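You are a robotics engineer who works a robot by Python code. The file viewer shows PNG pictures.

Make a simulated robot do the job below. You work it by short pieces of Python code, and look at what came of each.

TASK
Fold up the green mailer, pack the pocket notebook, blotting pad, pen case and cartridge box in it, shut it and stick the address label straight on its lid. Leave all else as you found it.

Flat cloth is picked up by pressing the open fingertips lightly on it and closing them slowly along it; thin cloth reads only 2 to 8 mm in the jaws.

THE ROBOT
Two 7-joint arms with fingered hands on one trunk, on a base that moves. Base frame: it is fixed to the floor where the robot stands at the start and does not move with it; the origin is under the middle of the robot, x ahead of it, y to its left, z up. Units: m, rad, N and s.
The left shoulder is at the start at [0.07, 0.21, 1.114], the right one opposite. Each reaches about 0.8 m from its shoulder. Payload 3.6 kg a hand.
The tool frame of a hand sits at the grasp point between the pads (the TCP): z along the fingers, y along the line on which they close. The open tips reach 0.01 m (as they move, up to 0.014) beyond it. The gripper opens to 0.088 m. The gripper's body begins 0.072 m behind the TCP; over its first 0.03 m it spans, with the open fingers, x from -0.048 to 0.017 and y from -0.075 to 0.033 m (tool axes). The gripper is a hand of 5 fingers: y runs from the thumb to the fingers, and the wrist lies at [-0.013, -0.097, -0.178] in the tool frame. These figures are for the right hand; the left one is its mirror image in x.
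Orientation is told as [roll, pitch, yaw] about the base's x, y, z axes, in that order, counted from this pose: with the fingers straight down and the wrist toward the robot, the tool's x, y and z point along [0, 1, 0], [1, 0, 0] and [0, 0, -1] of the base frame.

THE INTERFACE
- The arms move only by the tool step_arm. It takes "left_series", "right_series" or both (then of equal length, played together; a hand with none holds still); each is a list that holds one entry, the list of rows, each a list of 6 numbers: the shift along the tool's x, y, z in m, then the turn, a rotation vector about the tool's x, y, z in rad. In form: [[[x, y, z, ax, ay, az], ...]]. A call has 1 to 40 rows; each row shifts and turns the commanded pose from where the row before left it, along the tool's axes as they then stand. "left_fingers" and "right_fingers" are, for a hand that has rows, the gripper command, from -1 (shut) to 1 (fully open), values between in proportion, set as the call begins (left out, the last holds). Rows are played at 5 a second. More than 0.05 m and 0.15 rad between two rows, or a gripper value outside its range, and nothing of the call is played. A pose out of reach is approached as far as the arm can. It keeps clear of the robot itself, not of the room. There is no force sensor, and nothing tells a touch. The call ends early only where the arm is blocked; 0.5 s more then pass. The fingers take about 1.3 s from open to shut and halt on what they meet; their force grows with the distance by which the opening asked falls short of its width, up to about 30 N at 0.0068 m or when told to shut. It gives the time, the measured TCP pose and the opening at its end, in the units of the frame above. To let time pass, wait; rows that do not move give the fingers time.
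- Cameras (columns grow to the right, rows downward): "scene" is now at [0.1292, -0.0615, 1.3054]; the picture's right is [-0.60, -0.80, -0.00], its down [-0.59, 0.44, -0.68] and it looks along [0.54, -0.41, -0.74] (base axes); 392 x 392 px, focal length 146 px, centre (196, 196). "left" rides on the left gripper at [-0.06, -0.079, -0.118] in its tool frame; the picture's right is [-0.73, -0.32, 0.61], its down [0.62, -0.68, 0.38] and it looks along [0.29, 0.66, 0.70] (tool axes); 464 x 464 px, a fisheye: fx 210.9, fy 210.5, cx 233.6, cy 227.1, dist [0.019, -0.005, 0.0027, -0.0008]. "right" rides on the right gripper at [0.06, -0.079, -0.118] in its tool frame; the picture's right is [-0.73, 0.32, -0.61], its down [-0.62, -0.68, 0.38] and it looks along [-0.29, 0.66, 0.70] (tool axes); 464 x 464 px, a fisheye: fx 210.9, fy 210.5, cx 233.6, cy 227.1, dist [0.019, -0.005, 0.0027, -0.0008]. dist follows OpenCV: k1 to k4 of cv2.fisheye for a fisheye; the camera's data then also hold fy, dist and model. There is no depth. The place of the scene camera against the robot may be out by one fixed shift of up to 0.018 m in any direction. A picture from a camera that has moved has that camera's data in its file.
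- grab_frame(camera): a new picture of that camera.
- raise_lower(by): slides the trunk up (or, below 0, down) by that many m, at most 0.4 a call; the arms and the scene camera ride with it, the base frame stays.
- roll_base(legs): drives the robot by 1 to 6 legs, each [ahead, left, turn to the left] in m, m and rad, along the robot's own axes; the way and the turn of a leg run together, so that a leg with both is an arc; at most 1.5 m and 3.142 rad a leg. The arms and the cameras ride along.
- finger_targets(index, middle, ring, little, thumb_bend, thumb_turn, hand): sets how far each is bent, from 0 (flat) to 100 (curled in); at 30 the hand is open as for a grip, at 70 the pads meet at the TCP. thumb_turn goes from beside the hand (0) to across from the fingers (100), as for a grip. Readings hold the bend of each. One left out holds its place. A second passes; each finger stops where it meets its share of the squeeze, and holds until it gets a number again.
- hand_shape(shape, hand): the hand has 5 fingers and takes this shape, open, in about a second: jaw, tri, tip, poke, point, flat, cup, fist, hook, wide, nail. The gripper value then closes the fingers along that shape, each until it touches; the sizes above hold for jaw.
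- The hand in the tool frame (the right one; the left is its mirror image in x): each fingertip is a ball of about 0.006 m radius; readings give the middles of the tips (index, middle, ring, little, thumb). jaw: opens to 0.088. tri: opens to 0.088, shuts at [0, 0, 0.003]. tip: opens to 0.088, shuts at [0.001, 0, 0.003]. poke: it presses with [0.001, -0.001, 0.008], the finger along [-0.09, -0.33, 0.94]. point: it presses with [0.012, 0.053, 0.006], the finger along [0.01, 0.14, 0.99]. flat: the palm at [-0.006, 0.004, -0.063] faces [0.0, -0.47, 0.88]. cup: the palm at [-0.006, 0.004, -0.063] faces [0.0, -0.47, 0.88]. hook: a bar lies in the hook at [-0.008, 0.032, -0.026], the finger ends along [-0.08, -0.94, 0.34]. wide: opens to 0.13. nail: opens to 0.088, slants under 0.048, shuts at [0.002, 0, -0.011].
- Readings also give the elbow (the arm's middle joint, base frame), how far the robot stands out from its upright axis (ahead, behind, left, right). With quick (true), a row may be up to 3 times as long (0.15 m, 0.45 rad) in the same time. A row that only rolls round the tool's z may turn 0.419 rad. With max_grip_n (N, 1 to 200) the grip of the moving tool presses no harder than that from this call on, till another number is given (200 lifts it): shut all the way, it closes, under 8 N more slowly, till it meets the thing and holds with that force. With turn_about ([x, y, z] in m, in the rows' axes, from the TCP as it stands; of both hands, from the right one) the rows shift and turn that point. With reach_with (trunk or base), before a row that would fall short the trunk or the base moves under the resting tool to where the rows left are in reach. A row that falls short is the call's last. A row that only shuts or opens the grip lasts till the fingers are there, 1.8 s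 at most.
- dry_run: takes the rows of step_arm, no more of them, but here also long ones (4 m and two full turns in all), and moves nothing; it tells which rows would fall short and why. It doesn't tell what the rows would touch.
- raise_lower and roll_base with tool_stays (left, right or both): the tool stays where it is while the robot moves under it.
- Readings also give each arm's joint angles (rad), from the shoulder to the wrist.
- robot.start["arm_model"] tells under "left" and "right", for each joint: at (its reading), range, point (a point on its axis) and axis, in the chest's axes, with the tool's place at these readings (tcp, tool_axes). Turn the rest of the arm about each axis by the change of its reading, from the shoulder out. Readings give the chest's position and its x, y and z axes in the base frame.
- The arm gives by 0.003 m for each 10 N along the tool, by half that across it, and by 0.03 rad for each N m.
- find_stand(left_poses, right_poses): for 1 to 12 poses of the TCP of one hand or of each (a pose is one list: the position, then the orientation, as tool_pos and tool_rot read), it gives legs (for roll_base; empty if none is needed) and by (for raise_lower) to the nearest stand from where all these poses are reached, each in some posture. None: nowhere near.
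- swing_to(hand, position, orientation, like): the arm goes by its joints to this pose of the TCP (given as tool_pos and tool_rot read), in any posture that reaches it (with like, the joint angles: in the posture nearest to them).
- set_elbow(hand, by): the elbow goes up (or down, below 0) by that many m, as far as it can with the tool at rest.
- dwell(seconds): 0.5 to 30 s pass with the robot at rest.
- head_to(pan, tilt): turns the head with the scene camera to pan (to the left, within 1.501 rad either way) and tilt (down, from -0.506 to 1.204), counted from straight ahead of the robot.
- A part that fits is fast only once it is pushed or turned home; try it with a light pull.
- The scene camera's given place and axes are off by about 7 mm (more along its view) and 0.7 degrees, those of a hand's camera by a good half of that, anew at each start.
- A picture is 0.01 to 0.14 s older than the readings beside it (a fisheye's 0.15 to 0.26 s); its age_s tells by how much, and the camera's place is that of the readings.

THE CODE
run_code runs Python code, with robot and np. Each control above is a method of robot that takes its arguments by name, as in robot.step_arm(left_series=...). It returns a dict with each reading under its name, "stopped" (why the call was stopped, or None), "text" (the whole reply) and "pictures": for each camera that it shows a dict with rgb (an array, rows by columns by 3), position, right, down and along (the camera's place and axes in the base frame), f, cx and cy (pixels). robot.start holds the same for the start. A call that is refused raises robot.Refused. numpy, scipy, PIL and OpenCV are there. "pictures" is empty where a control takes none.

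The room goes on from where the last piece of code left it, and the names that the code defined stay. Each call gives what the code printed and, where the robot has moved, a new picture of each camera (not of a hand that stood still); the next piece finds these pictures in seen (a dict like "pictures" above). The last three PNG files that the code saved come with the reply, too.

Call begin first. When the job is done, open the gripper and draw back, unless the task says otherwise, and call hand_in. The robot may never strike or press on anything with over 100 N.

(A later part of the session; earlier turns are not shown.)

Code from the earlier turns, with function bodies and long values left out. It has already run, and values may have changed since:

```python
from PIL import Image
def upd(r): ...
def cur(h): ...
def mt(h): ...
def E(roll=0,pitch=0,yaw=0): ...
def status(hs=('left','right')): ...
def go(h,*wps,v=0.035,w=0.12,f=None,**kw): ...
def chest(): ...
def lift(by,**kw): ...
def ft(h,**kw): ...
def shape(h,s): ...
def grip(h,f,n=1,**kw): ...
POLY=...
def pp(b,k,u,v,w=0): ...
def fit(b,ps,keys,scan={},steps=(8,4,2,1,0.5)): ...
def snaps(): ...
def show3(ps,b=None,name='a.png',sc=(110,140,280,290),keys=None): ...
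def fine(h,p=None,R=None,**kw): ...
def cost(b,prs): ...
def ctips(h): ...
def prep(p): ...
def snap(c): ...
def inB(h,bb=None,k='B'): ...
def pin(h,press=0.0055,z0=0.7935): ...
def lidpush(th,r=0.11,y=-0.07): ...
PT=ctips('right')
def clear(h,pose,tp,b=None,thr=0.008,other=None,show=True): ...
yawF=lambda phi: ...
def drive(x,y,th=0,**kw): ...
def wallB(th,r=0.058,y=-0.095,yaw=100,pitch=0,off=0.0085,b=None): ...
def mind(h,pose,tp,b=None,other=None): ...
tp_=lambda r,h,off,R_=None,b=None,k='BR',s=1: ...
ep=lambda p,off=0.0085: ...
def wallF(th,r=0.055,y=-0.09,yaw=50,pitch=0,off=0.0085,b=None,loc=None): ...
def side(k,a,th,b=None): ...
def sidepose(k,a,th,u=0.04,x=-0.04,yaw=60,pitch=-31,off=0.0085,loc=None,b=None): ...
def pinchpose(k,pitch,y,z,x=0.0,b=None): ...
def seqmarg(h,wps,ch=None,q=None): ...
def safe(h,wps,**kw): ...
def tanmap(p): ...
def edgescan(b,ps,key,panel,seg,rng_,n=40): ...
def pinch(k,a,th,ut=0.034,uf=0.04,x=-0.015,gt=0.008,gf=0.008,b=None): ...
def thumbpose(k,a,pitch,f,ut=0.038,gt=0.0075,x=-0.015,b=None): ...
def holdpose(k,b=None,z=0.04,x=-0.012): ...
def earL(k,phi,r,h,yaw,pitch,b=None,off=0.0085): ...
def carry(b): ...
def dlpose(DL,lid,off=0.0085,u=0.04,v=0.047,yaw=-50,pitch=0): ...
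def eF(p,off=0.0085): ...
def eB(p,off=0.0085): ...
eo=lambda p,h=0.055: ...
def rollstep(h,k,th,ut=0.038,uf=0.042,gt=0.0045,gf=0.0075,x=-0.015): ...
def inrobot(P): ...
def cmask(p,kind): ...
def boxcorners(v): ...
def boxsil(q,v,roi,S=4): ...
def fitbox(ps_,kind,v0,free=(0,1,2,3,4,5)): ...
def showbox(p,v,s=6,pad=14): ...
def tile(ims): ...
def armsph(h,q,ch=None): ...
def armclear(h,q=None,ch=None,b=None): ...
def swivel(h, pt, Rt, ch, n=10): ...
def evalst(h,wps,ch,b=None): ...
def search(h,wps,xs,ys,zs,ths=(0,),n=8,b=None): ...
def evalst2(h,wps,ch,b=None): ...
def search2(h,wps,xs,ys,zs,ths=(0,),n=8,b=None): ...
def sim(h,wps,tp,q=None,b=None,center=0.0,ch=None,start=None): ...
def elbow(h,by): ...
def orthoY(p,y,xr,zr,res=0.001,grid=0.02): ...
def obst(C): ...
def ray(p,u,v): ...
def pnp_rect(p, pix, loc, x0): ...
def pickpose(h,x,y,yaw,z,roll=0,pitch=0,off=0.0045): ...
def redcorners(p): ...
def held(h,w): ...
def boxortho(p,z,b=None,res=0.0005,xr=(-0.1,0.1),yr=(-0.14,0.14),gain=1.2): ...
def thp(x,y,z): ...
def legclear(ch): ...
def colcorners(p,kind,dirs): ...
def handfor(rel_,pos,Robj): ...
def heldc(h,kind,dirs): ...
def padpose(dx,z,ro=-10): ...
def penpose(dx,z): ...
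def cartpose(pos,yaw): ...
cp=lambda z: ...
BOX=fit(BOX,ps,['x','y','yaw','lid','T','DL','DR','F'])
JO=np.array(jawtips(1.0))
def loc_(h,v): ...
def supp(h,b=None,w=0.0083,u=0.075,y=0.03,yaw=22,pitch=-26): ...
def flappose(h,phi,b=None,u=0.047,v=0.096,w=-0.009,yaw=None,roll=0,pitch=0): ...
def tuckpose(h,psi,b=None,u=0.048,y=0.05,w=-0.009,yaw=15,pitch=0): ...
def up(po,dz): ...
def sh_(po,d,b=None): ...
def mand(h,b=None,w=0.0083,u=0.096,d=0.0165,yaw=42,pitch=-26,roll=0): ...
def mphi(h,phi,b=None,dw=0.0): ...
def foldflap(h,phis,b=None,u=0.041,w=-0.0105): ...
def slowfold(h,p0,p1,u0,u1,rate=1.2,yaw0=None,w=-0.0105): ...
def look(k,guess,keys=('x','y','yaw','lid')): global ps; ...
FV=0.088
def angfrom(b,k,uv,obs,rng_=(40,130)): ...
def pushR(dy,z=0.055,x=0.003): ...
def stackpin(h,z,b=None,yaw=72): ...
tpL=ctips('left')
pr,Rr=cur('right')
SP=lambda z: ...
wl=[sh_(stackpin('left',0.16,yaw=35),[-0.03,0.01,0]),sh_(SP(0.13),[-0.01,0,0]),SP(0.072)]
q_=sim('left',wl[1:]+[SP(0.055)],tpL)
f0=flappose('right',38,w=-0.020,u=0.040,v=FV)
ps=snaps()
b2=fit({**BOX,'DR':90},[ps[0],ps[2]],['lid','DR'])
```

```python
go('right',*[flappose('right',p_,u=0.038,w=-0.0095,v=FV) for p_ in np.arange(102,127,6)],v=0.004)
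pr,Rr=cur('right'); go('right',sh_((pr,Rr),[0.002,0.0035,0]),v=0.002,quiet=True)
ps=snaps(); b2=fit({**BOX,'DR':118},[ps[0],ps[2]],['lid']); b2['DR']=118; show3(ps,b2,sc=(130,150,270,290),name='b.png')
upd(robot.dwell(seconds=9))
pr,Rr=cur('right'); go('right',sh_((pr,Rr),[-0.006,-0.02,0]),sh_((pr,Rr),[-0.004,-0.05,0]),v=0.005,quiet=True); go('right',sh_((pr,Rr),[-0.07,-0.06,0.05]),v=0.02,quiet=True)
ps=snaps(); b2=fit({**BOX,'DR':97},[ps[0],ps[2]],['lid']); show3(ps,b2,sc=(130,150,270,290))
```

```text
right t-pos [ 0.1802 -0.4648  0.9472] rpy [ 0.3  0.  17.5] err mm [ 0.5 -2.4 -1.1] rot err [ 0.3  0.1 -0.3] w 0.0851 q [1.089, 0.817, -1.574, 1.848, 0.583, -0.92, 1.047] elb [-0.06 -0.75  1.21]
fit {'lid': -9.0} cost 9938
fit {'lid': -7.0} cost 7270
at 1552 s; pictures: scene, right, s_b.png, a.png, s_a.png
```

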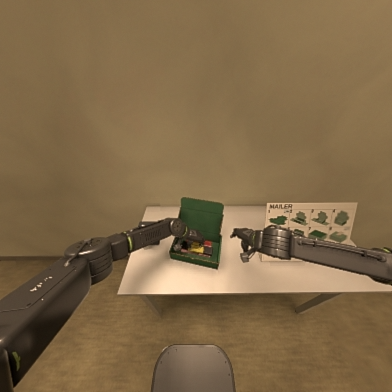

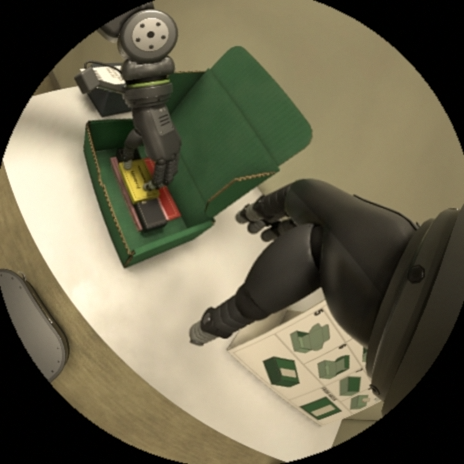

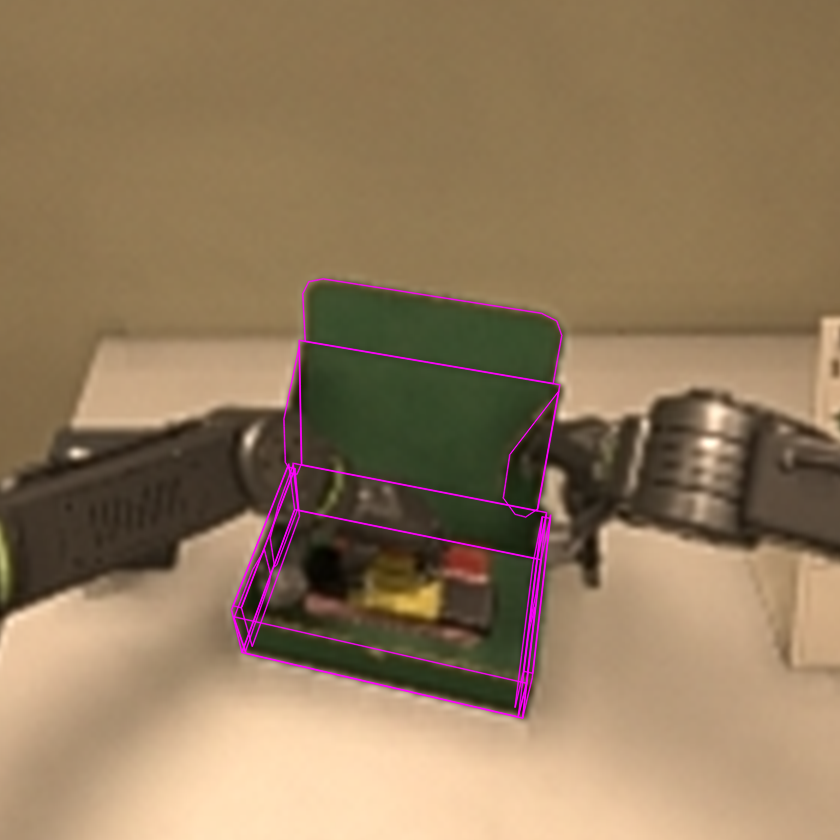

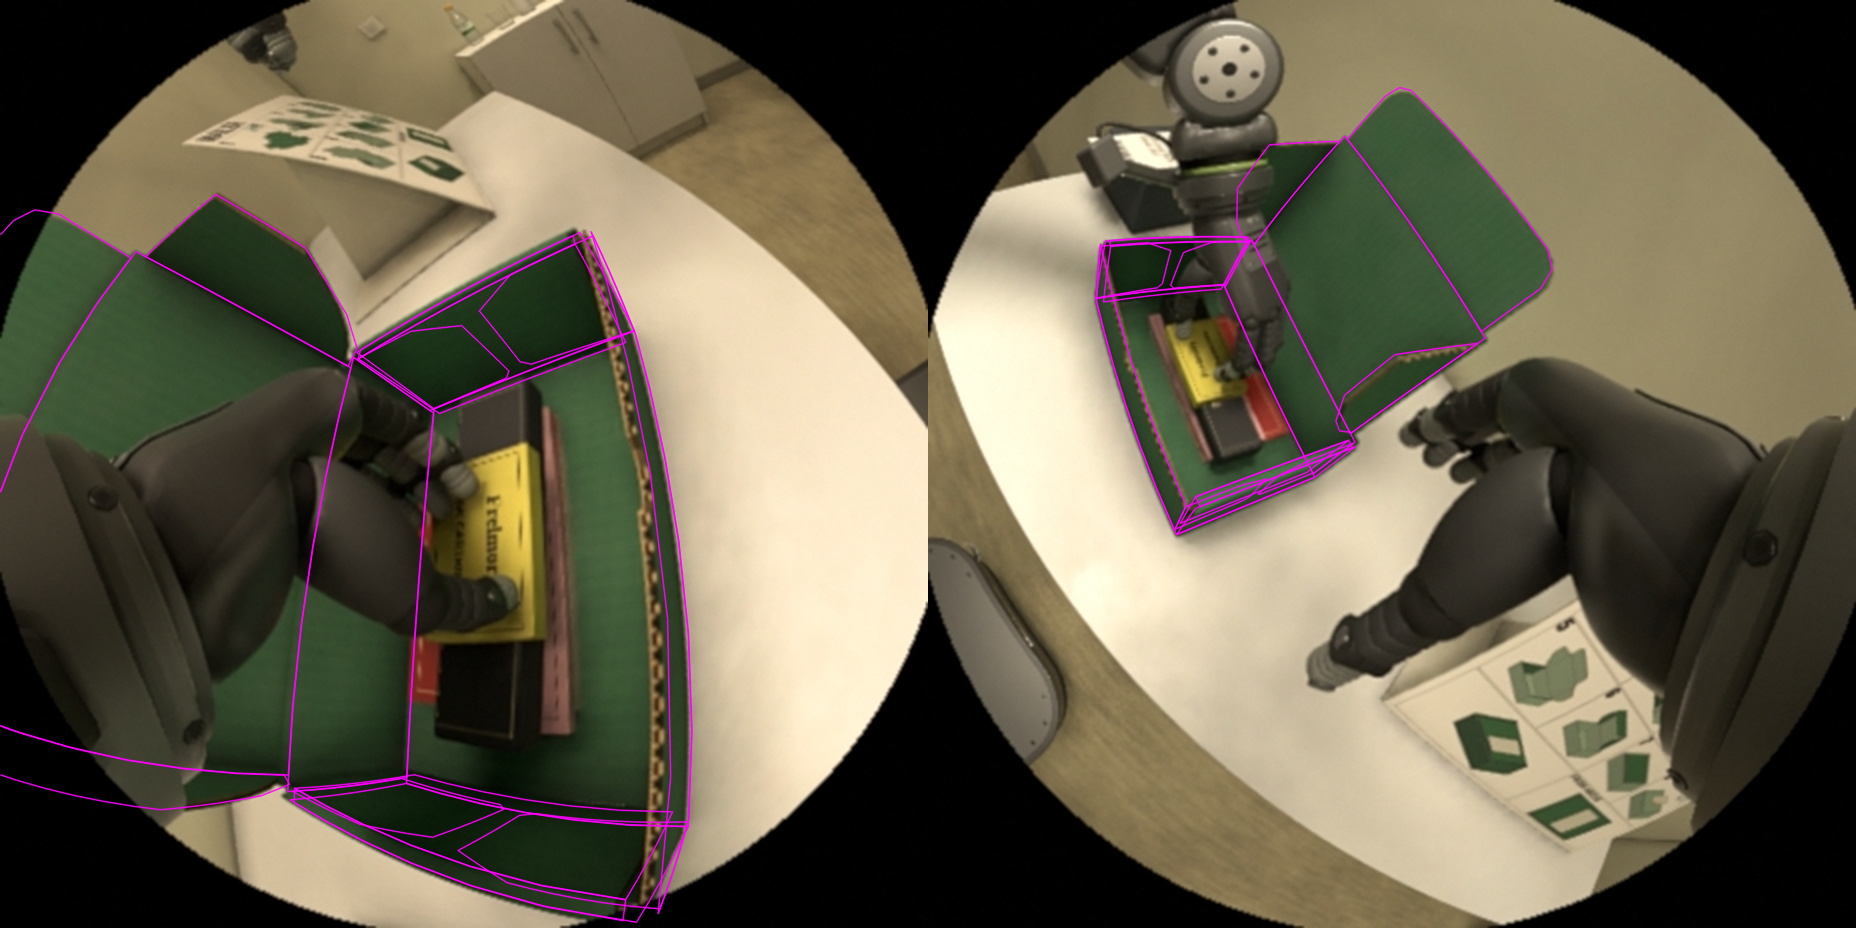

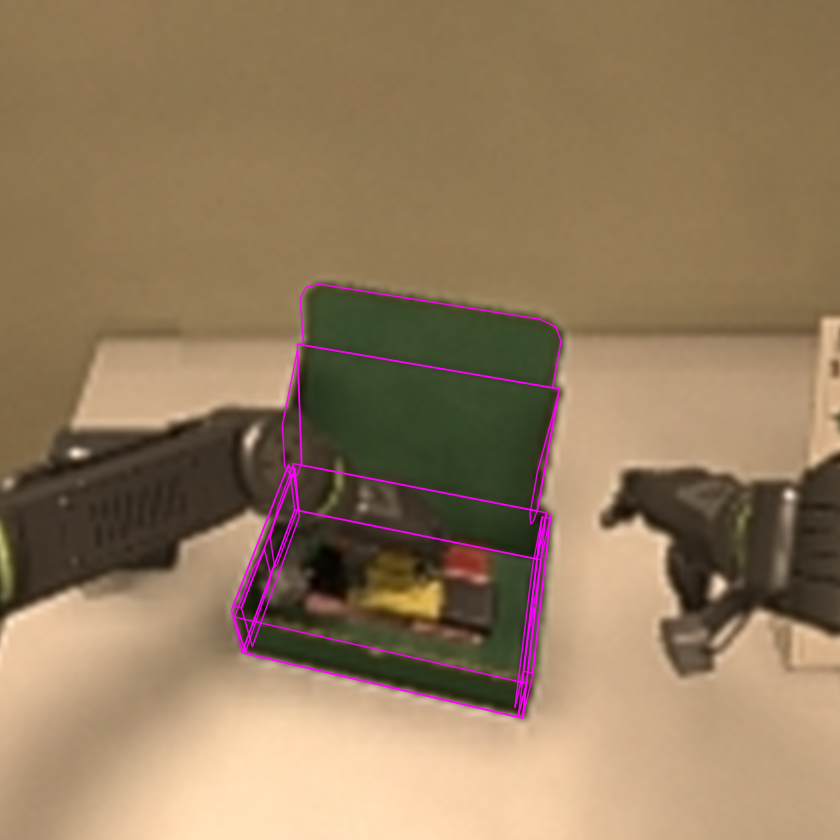

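```python
BOX.update(DR=96,lid=-6,F=87)
pl,Rl=cur('left'); go('left',up((pl,Rl),0.012),v=0.004,quiet=True); go('left',sh_((pl,Rl),[-0.012,0,0.05]),sh_(stackpin('left',0.16,yaw=35),[-0.05,0.01,0]),v=0.015)
bT={**BOX,'lid':2}
def supT(dw=0): return supp('left',bT,w=0.0083+dw,u=0.108,y=-0.005,yaw=18,pitch=-29)
def pushT(psi,w=-0.0095,u=0.046): return tuckpose('right',psi,bT,u=u,y=0.0,w=w,yaw=np.interp(psi,[0,100],[15,30]),pitch=np.interp(psi,[0,60],[0,0]))
for psi in (5,40,70,90,105,110):
    bb={**bT,'T':psi}; print(psi,clear('right',pushT(psi),JO,bb,thr=0.015,other=('left',supT(),PT),show=False),clear('left',supT(),PT,bb,thr=0.015,show=False))
for bx in (-0.38,-0.34):
  for by in (-0.33,-0.26):
    for bz in (1.3,1.37):
      ch=(bx,by,bz,0); print(ch,seqmarg('left',[supT()],ch),seqmarg('right',[up(pushT(-10),0.04)]+[pushT(p_) for p_ in (0,50,105)],ch))
```

```text
left t-pos [ 0.1398 -0.3161  0.9421] rpy [ -2.1  -0.3 -46.9] err mm [ 2.7 -0.5  0.1] rot err [-0.3 -0.1  0.3] w 0.0348 q [1.11, 0.586, -1.625, 1.785, 0.792, -0.773, 0.604] elb [-0.03  0.03  1.19]
5 ['T: index 0, index_tip 1, middle_tip 5, middle 8'] ['lid: index_tip 0, index 6']
40 ['T: index_tip 1, middle_tip 4, index 6, ring_tip 10'] ['lid: index_tip 0, index 6']
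70 ['T: index_tip 1, middle_tip 2, ring_tip 7, index 8'] ['lid: index_tip 0, index 6']
90 ['T: middle_tip 0, index_tip 1, ring_tip 3, middle 7', 'hand: index_tip 14'] ['lid: index_tip 0, index 6', 'T: palm 6, little 7, middle 7, index 7']
105 ['T: middle_tip -2, ring_tip -1, index_tip 1, middle 4', 'hand: index_tip 3, middle_tip 8, index 9, middle 12'] ['lid: index_tip 0, index 6', 'T: palm -11, middle -10, ring -10, index -9']
110 ['T: middle_tip -2, ring_tip -2, index_tip 1, middle 3', 'hand: index_tip -1, index 5, middle_tip 6, middle 9'] ['lid: index_tip 0, index 6', 'T: index -11, palm -9, ring -8, little -7']
(-0.38, -0.33, 1.3, 0) [0.81] [0.2, 0.28, 0.32, 0.41]
(-0.38, -0.33, 1.37, 0) [0.66] [0.24, 0.31, 0.34, 0.46]
(-0.38, -0.26, 1.3, 0) [0.63] [0.24, 0.31, 0.35, 0.46]
(-0.38, -0.26, 1.37, 0) [0.48] [0.29, 0.35, 0.4, 0.53]
(-0.34, -0.33, 1.3, 0) [0.87] [0.17, 0.25, 0.28, 0.36]
(-0.34, -0.33, 1.37, 0) [0.74] [0.17, 0.25, 0.29, 0.4]
(-0.34, -0.26, 1.3, 0) [0.69] [0.19, 0.27, 0.31, 0.41]
(-0.34, -0.26, 1.37, 0) [0.56] [0.23, 0.3, 0.34, 0.47]
at 1556 s; pictures: scene, left
```

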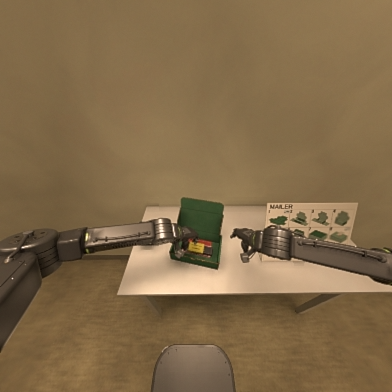

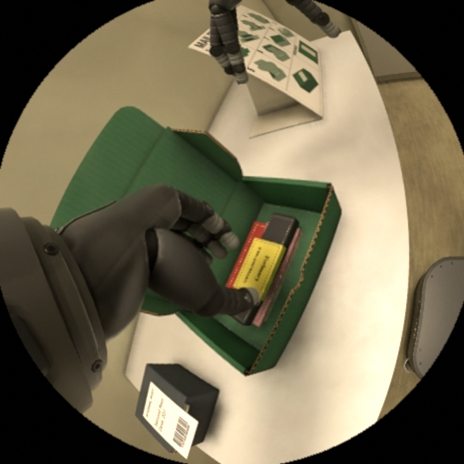

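```python
def supT(dw=0): return supp('left',bT,w=0.0083+dw,u=0.104,y=-0.005,yaw=18,pitch=-39)
for psi in (90,100,105):
    bb={**bT,'T':psi}; print(psi,clear('left',supT(),PT,bb,thr=0.015,show=False))
print(seqmarg('left',[supT()],(-0.38,-0.29,1.35,0)))
go('left',([0.10,-0.33,0.95],E(0,-15,-35)),v=0.02,quiet=True)
shape('left','point'); ft('left',index=0)
drive(-0.38,-0.29,0); lift(1.35-chest()[0][2]); status()
ps=snaps(); b2=fit(BOX,ps,['x','y','yaw','lid']); show3(ps,b2,sc=(130,150,270,290))
```

```text
90 ['lid: index_tip 0, index 6']
100 ['lid: index_tip 0, index 6', 'T: index 10, palm 10, middle 11, ring 12']
105 ['lid: index_tip 0, index 6', 'T: index 4, palm 4, middle 5, ring 6']
[0.4]
base [-0.3801 -0.2871 -0.005 ] chest [-0.3755 -0.289   1.3155] []
left t-pos [ 0.0634 -0.2924  0.9837] rpy [  0.1 -15.1 -35.8] err mm [0. 0. 0.] rot err [0. 0. 0.] w 0.0402 q [0.791, 0.634, -1.477, 2.033, 0.082, -0.923, 1.054] elb [-0.12  0.08  1.17]
right t-pos [ 0.0623 -0.4643  1.0314] rpy [ 0.1 -0.1 17.1] err mm [0. 0. 0.] rot err [0. 0. 0.] w 0.0878 q [1.094, 1.096, -1.555, 2.241, 0.564, -1.025, 1.098] elb [-0.16 -0.76  1.27]
fit {'x': 0.2056, 'y': -0.3441, 'yaw': -11.85, 'lid': -4.5} cost 10512
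at 1564 s; pictures: scene, right, left, a.png, s_a.png
```

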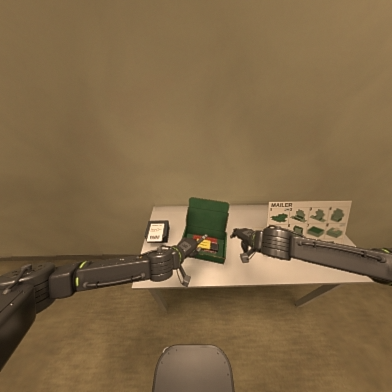

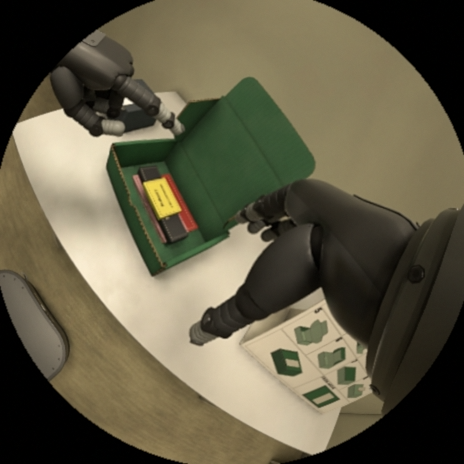

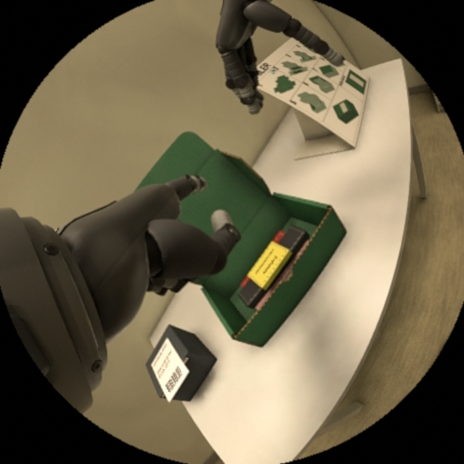

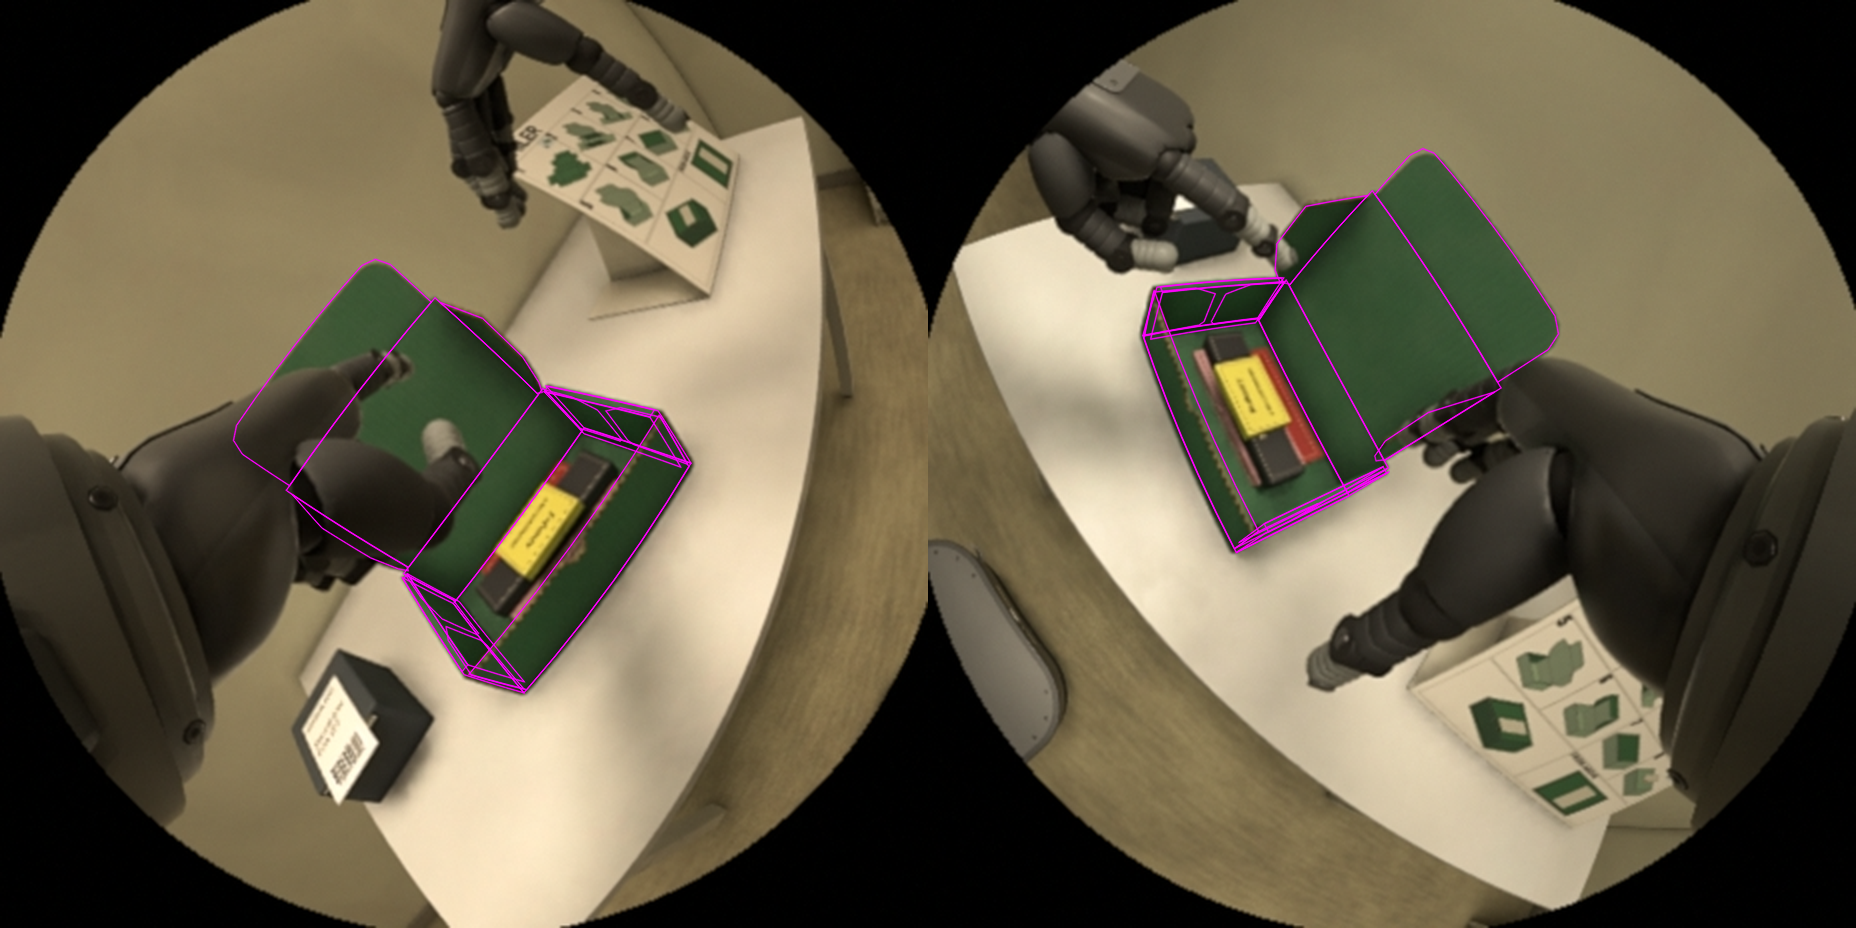

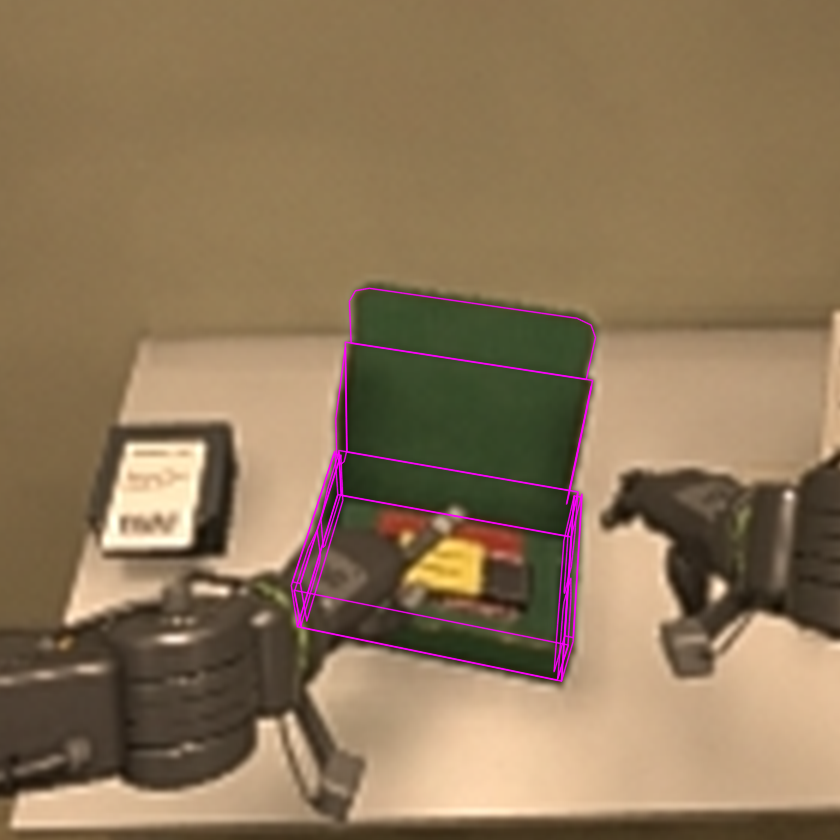

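```python
BOX.update(x=0.2035,y=-0.3435,yaw=-11.9,lid=-5); bT={**BOX,'lid':1}
t0_=tuckpose('right',4,BOX,u=0.046,y=0.0,w=-0.022,yaw=15)
wr=[sh_(t0_,[-0.10,-0.05,0.05]),up(t0_,0.045),t0_]; wl=[sh_(supT(),[-0.05,0.015,0]),sh_(supT(),[-0.006,0,0])]
sim('right',wr,JO); sim('left',wl,PT)
go('right',*wr[:2],v=0.02,quiet=True); go('right',wr[2],v=0.012,quiet=True); fine('right')
go('left',*wl,v=0.015,quiet=True); fine('left'); go('left',supT(),v=0.004,quiet=True)
print(inB('left',BOX,'lid')[0].round(4),inB('right',BOX,'T')[:3].round(4))
go('right',*[pushT(p_) for p_ in np.arange(-12,57,8.5)],v=0.005)
b2=look('T',55); print(inB('left',b2,'lid')[0].round(4),inB('right',b2,'T')[:3].round(4))
```

```text
0 ok [ 1.26  0.74 -1.45  1.95  0.72 -1.32  1.22] marg 0.10 arm {} hand {}
1 ok [ 1.31  0.47 -1.44  1.41  0.81 -1.15  0.99] marg 0.12 arm {} hand {'T': 15}
2 ok [ 1.24  0.44 -1.47  1.35  0.75 -1.07  1.02] marg 0.29 arm {'box': 99} hand {'T': 9}
0 ok [ 0.35  0.24 -0.9   1.25 -1.17 -0.2   1.65] marg 0.56 arm {'box': 86} hand {}
1 ok [ 0.42  0.06 -0.76  1.   -1.6  -0.09  1.96] marg 0.46 arm {'box': 66} hand {'lid': 17, 'T': 38, 'DL': 29}
[ 0.1045 -0.0044  0.0171] [[ 0.0455  0.0002 -0.0241]
 [ 0.0453 -0.0136 -0.0272]
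 [ 0.0475 -0.0279 -0.0317]]
right t-pos [ 0.1973 -0.3652  1.0312] rpy [ 0.3  0.1 11.1] err mm [ 1.8  1.6 -0.4] rot err [ 0.3  0.1 -0.4] w 0.0853 q [1.285, 0.578, -1.628, 1.662, 0.717, -1.035, 1.141] elb [-0.05 -0.64  1.27]
fit {'x': 0.2245, 'y': -0.3522, 'yaw': -13.4, 'lid': 12.0, 'T': 34.0} cost 19312
[ 0.0996 -0.0012  0.0135] [[ 0.0456  0.0052 -0.0035]
 [ 0.0383 -0.0065 -0.0092]
 [ 0.037  -0.0199 -0.0161]]
at 1581 s; pictures: scene, right, left, a.png, s_a.png
```

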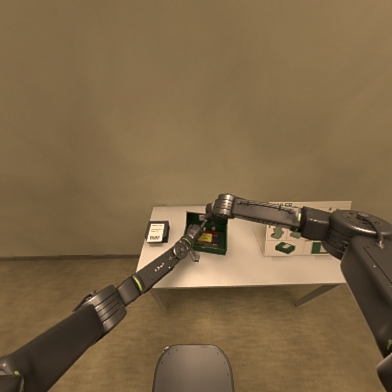

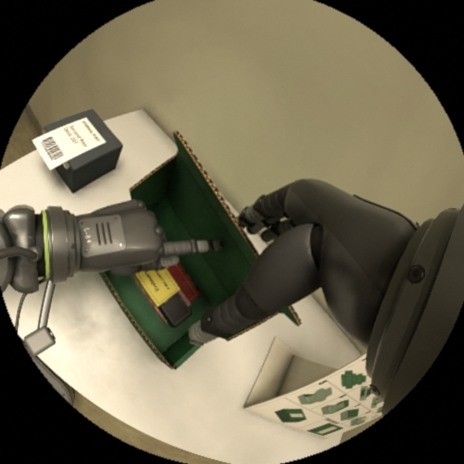

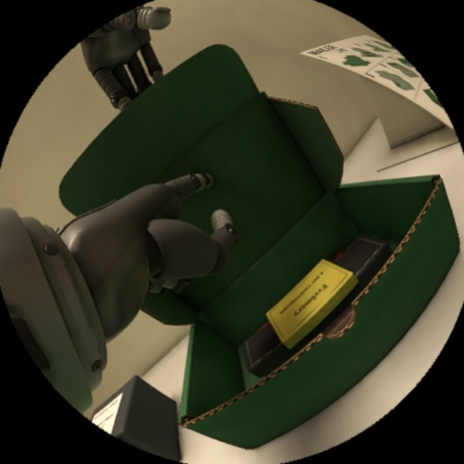

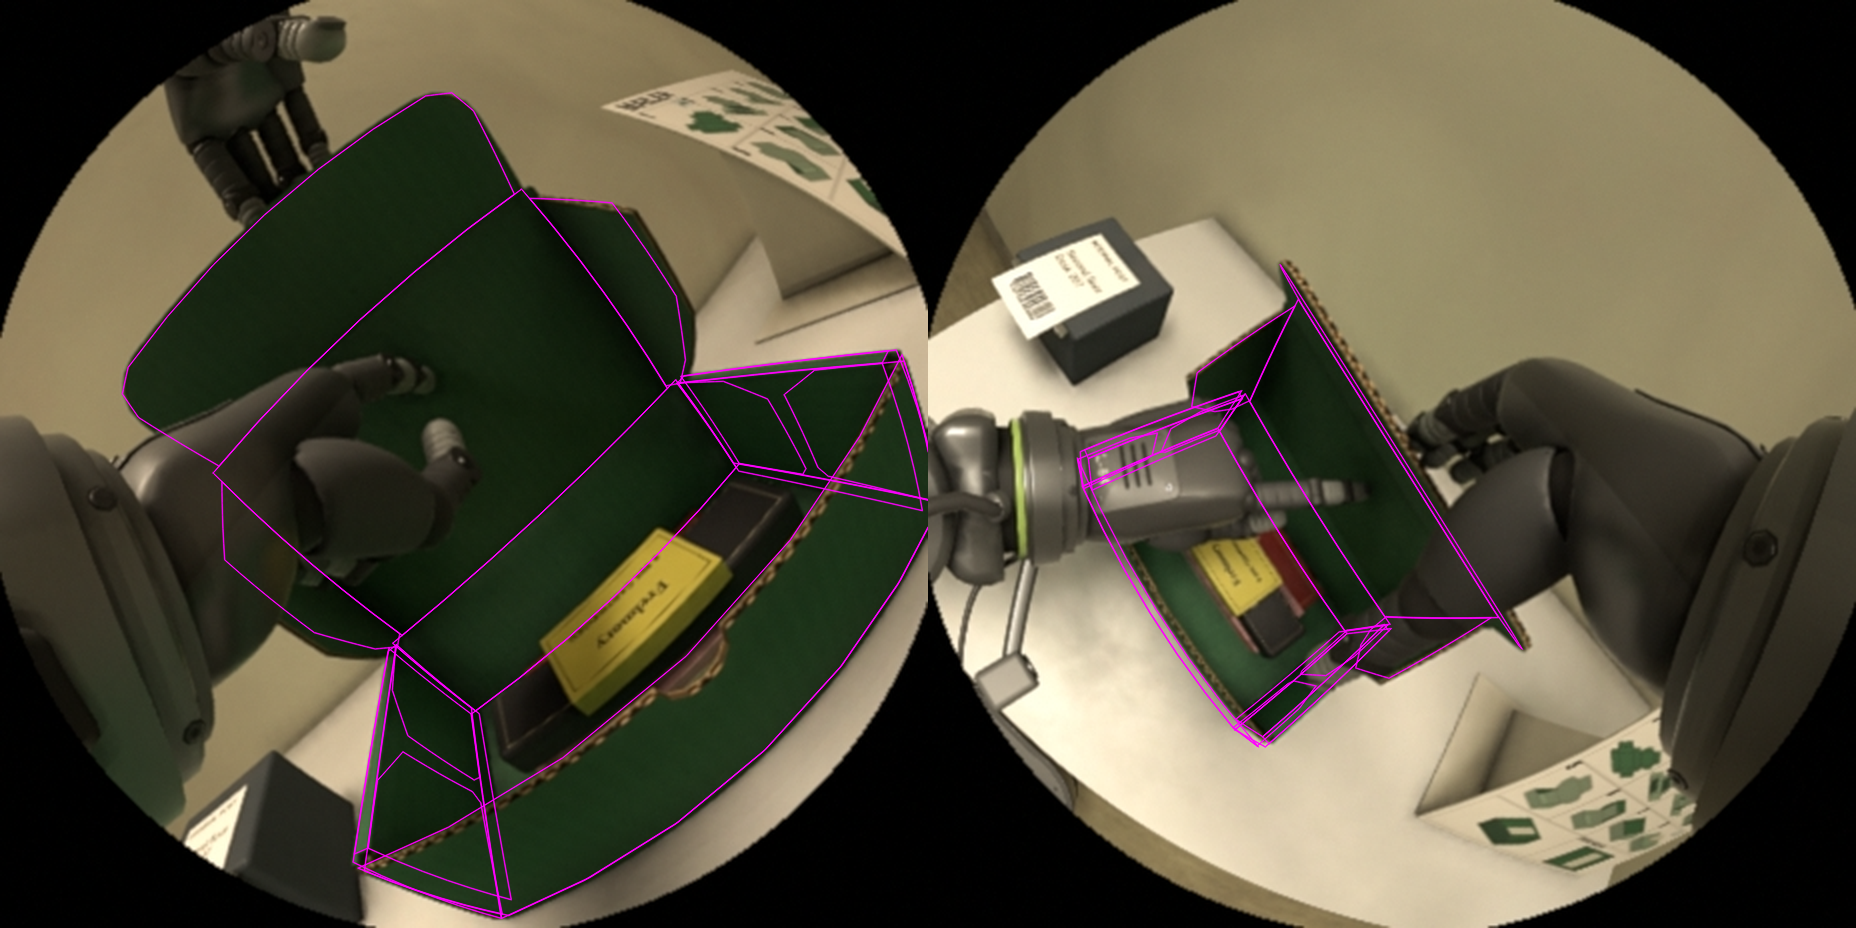

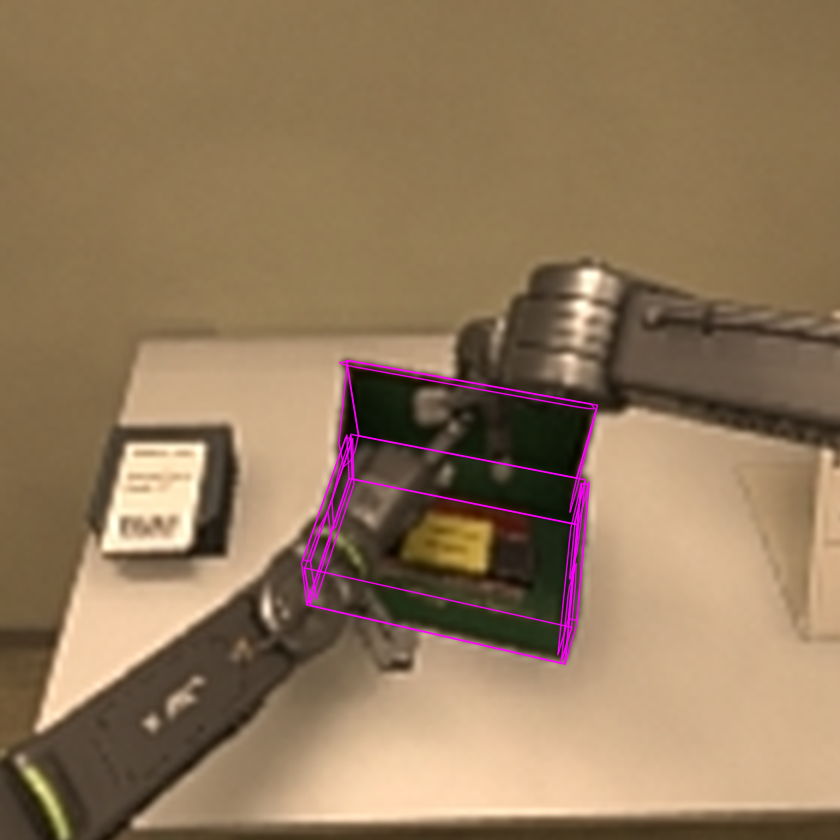

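```python
BOX.update(x=0.2225,y=-0.351,yaw=-13.2,lid=12,T=38); bT={**BOX,'lid':13}
def pushT2(psi,u=0.046,w=-0.0085): return tuckpose('right',psi,bT,u=u,y=0.004,w=w,yaw=np.interp(psi,[36,90],[24,28]))
go('right',*[pushT2(p_) for p_ in np.arange(46,91,7.3)],v=0.005)
b2=look('T',88); print(inB('left',b2,'lid')[0].round(4),inB('right',b2,'T')[:3].round(4)); print(clear('left',mt('left'),PT,b2,thr=0.015,show=False))
```

```text
right t-pos [ 0.1736 -0.3712  0.9957] rpy [-0.1 -0.1 14.5] err mm [1.3 0.8 1.9] rot err [-0.1 -0.1 -0.3] w 0.084 q [1.206, 0.616, -1.655, 1.71, 0.62, -0.981, 1.15] elb [-0.06 -0.65  1.26]
fit {'x': 0.3122, 'y': -0.3174, 'yaw': 21.0, 'lid': 44.0, 'T': 68.0} cost 15751
[ 0.1742 -0.0315  0.0264] [[ 0.0663 -0.0003 -0.0618]
 [ 0.0603 -0.0151 -0.06  ]
 [ 0.0607 -0.0301 -0.0635]]
['T: little -10, ring -9, middle -9, little_tip -7']
at 1585 s; pictures: scene, right, a.png, s_a.png
```

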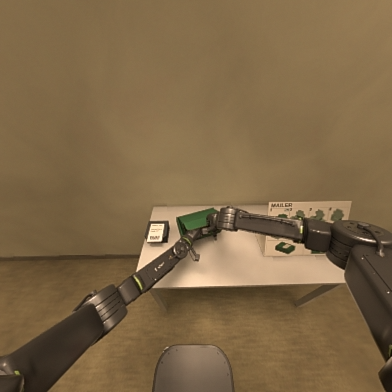

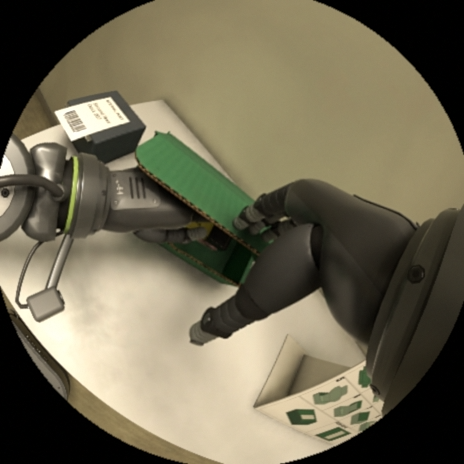

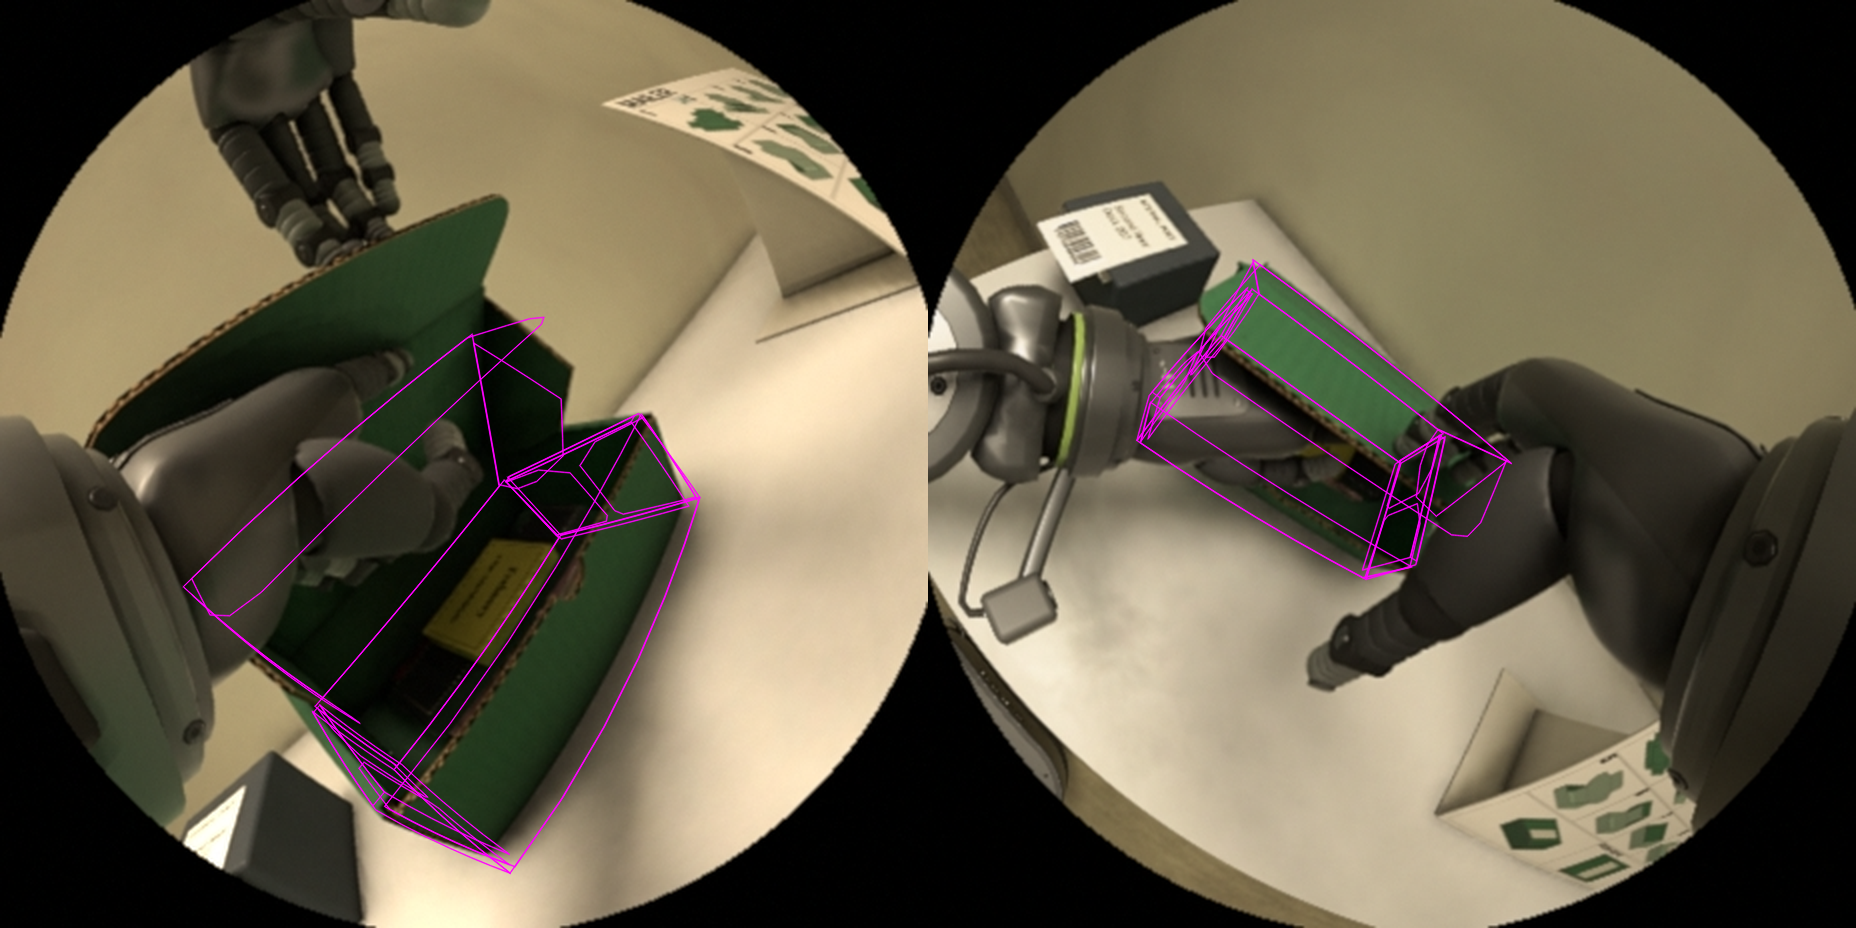

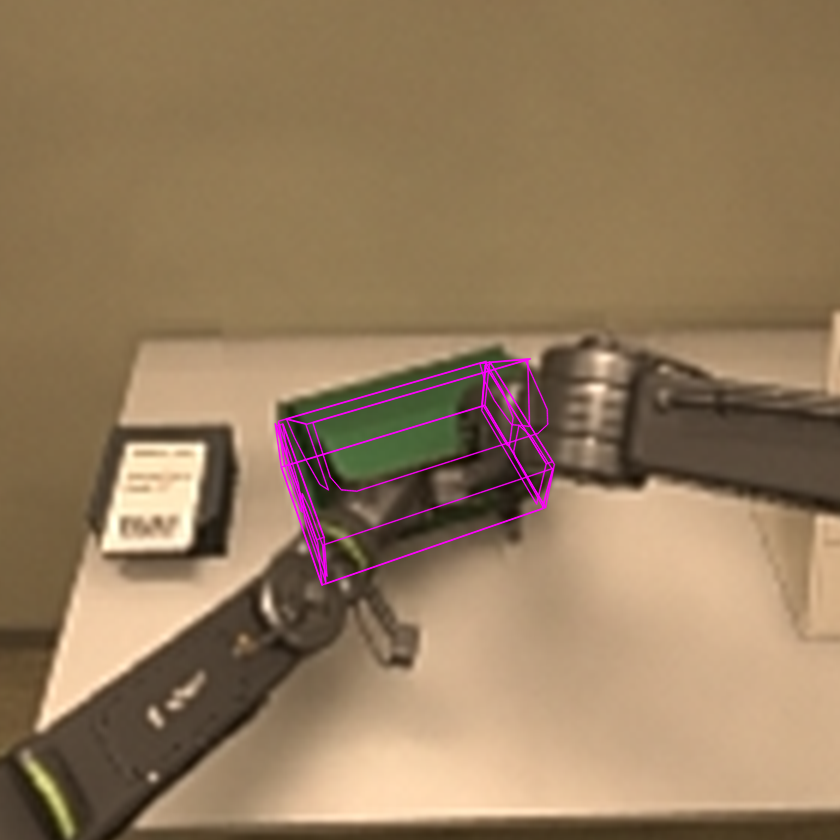

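```python
best=None; pr_=[prep(p) for p in ps]
for lid0,x0 in ((25,0.27),(35,0.29)):
  for pit in (0,10):
    b_={**BOX,'x':x0,'y':-0.325,'yaw':17,'lid':lid0+pit,'T':100-lid0,'pitch':pit,'z':0.782+0.0725*np.sin(np.radians(pit))}
    b_=fit(b_,ps,['x','y','yaw','lid','T']); c=cost(b_,pr_)
    if best is None or c<best[0]: best=(c,b_)
b2=fit(best[1],ps,['x','y','z','yaw','pitch','roll','lid','T']); show3(ps,b2,sc=(130,150,270,290)); print(inB('left',b2,'lid')[0].round(4),inB('right',b2,'T')[:3].round(4))
print([pp(b2,'base',u,v).round(3).tolist() for u,v in POLY['base']])
```

```text
fit {'x': 0.3093, 'y': -0.3178, 'yaw': 21.2, 'lid': 43.0, 'T': 69.0} cost 15727
fit {'x': 0.3, 'y': -0.3244, 'yaw': 24.65, 'lid': 52.0, 'T': 72.5} cost 17943
fit {'x': 0.3098, 'y': -0.3178, 'yaw': 22.1, 'lid': 43.0, 'T': 70.5} cost 15715
fit {'x': 0.302, 'y': -0.3232, 'yaw': 24.5, 'lid': 52.5, 'T': 71.5} cost 17974
fit {'x': 0.3101, 'y': -0.3166, 'z': 0.7832, 'yaw': 22.25, 'pitch': -1.2, 'roll': 0.45, 'lid': 42.5, 'T': 69.0} cost 15390
[ 0.1705 -0.0302  0.0272] [[ 0.0642  0.0021 -0.0586]
 [ 0.0586 -0.0128 -0.0569]
 [ 0.0592 -0.0277 -0.0607]]
[[0.288, -0.455, 0.781], [0.423, -0.4, 0.784], [0.332, -0.178, 0.786], [0.198, -0.233, 0.783]]
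at 1585 s; pictures: a.png, s_a.png
```

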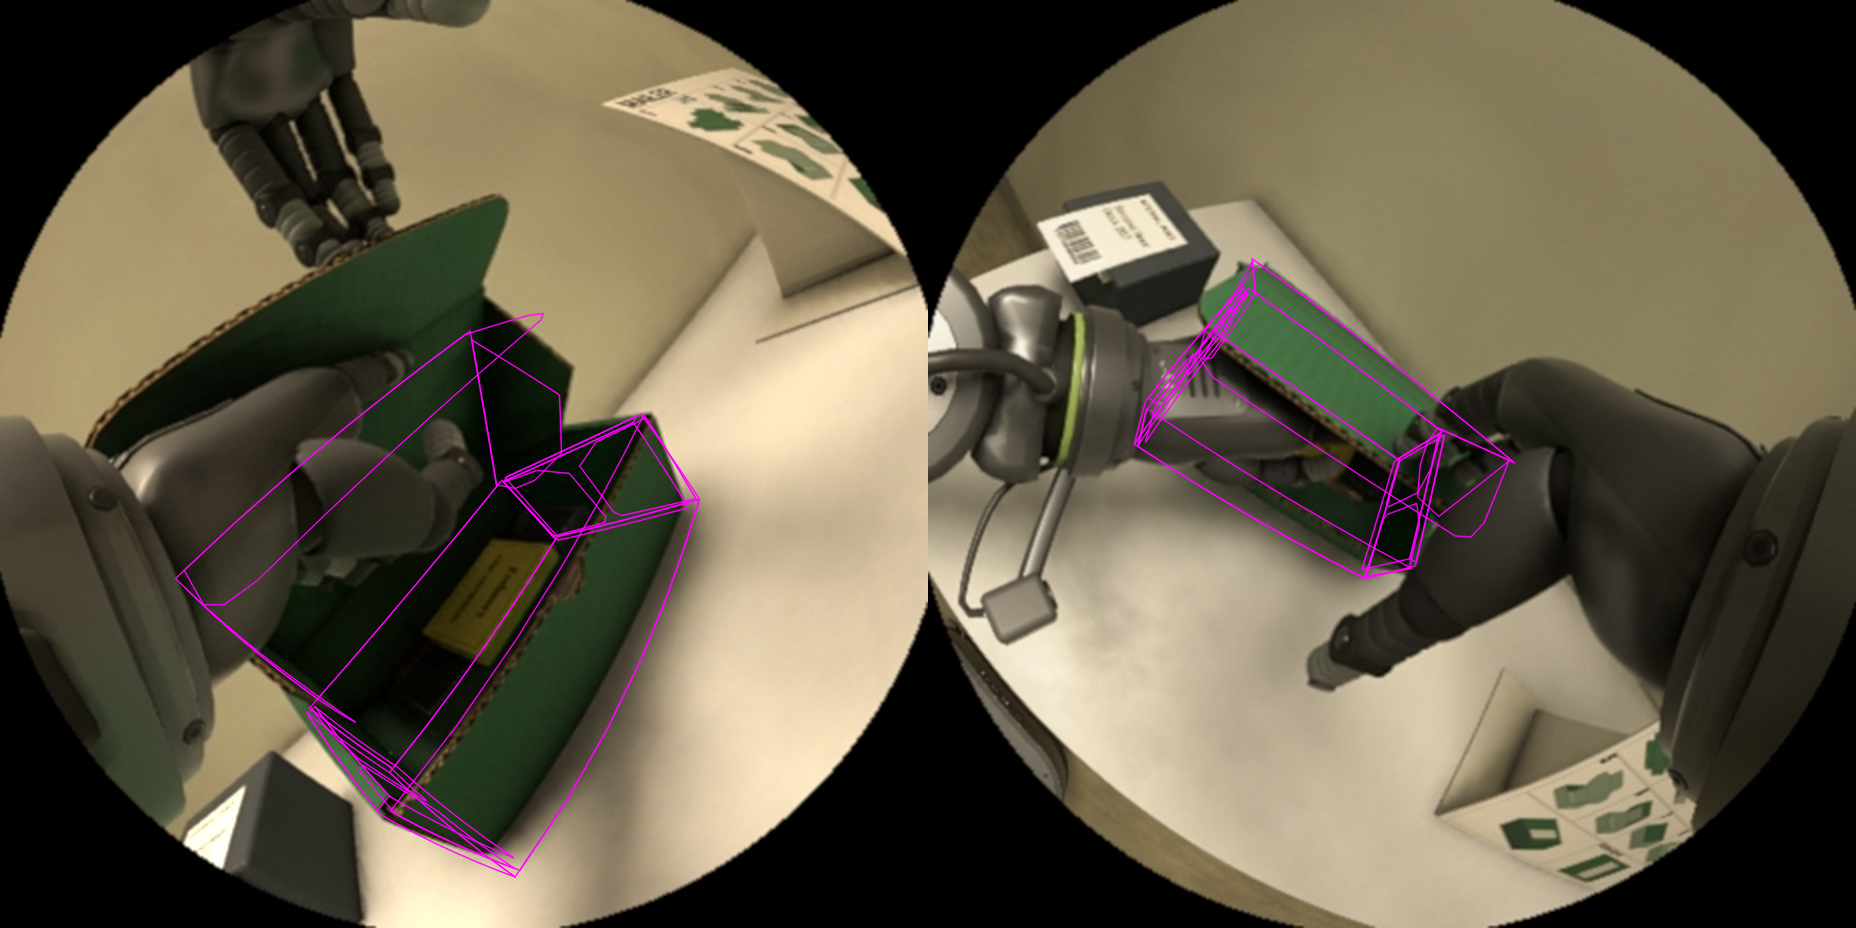

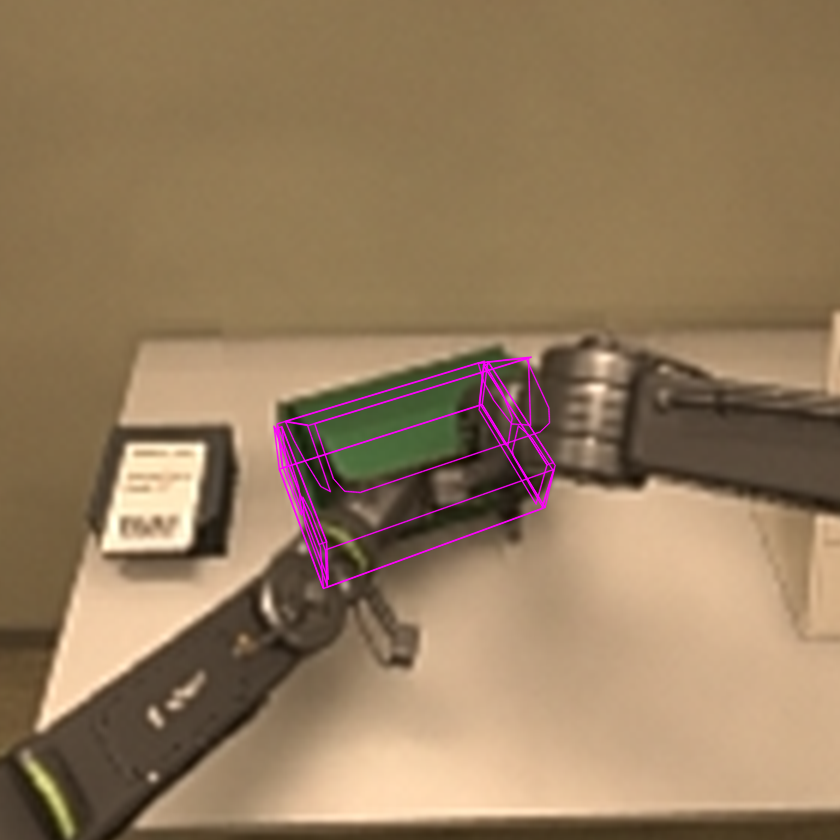

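```python
import inspect
status()
ps=snaps()
from PIL import Image
for nm,p in zip(['scene','left','right'],ps):
    im=Image.fromarray(p['rgb']).resize((928,928),Image.LANCZOS)
    im.save(f'/workdir/runs/start0/cur_{nm}.png')
```

```text
left t-pos [ 0.2309 -0.3284  0.8948] rpy [  0.  -39.  -29.9] err mm [ 2.7 -0.5  0.8] rot err [-0. -0. -0.] w 0.042 q [0.504, 0.112, -0.934, 0.967, -1.578, -0.175, 2.112] elb [-0.14 -0.07  1.09]
right t-pos [ 0.1736 -0.3712  0.9957] rpy [-0.1 -0.1 14.5] err mm [1.3 0.8 1.9] rot err [-0.1 -0.1 -0.3] w 0.084 q [1.206, 0.616, -1.655, 1.71, 0.62, -0.981, 1.15] elb [-0.06 -0.65  1.26]
at 1585 s; pictures: cur_scene.png, cur_left.png, cur_right.png
```

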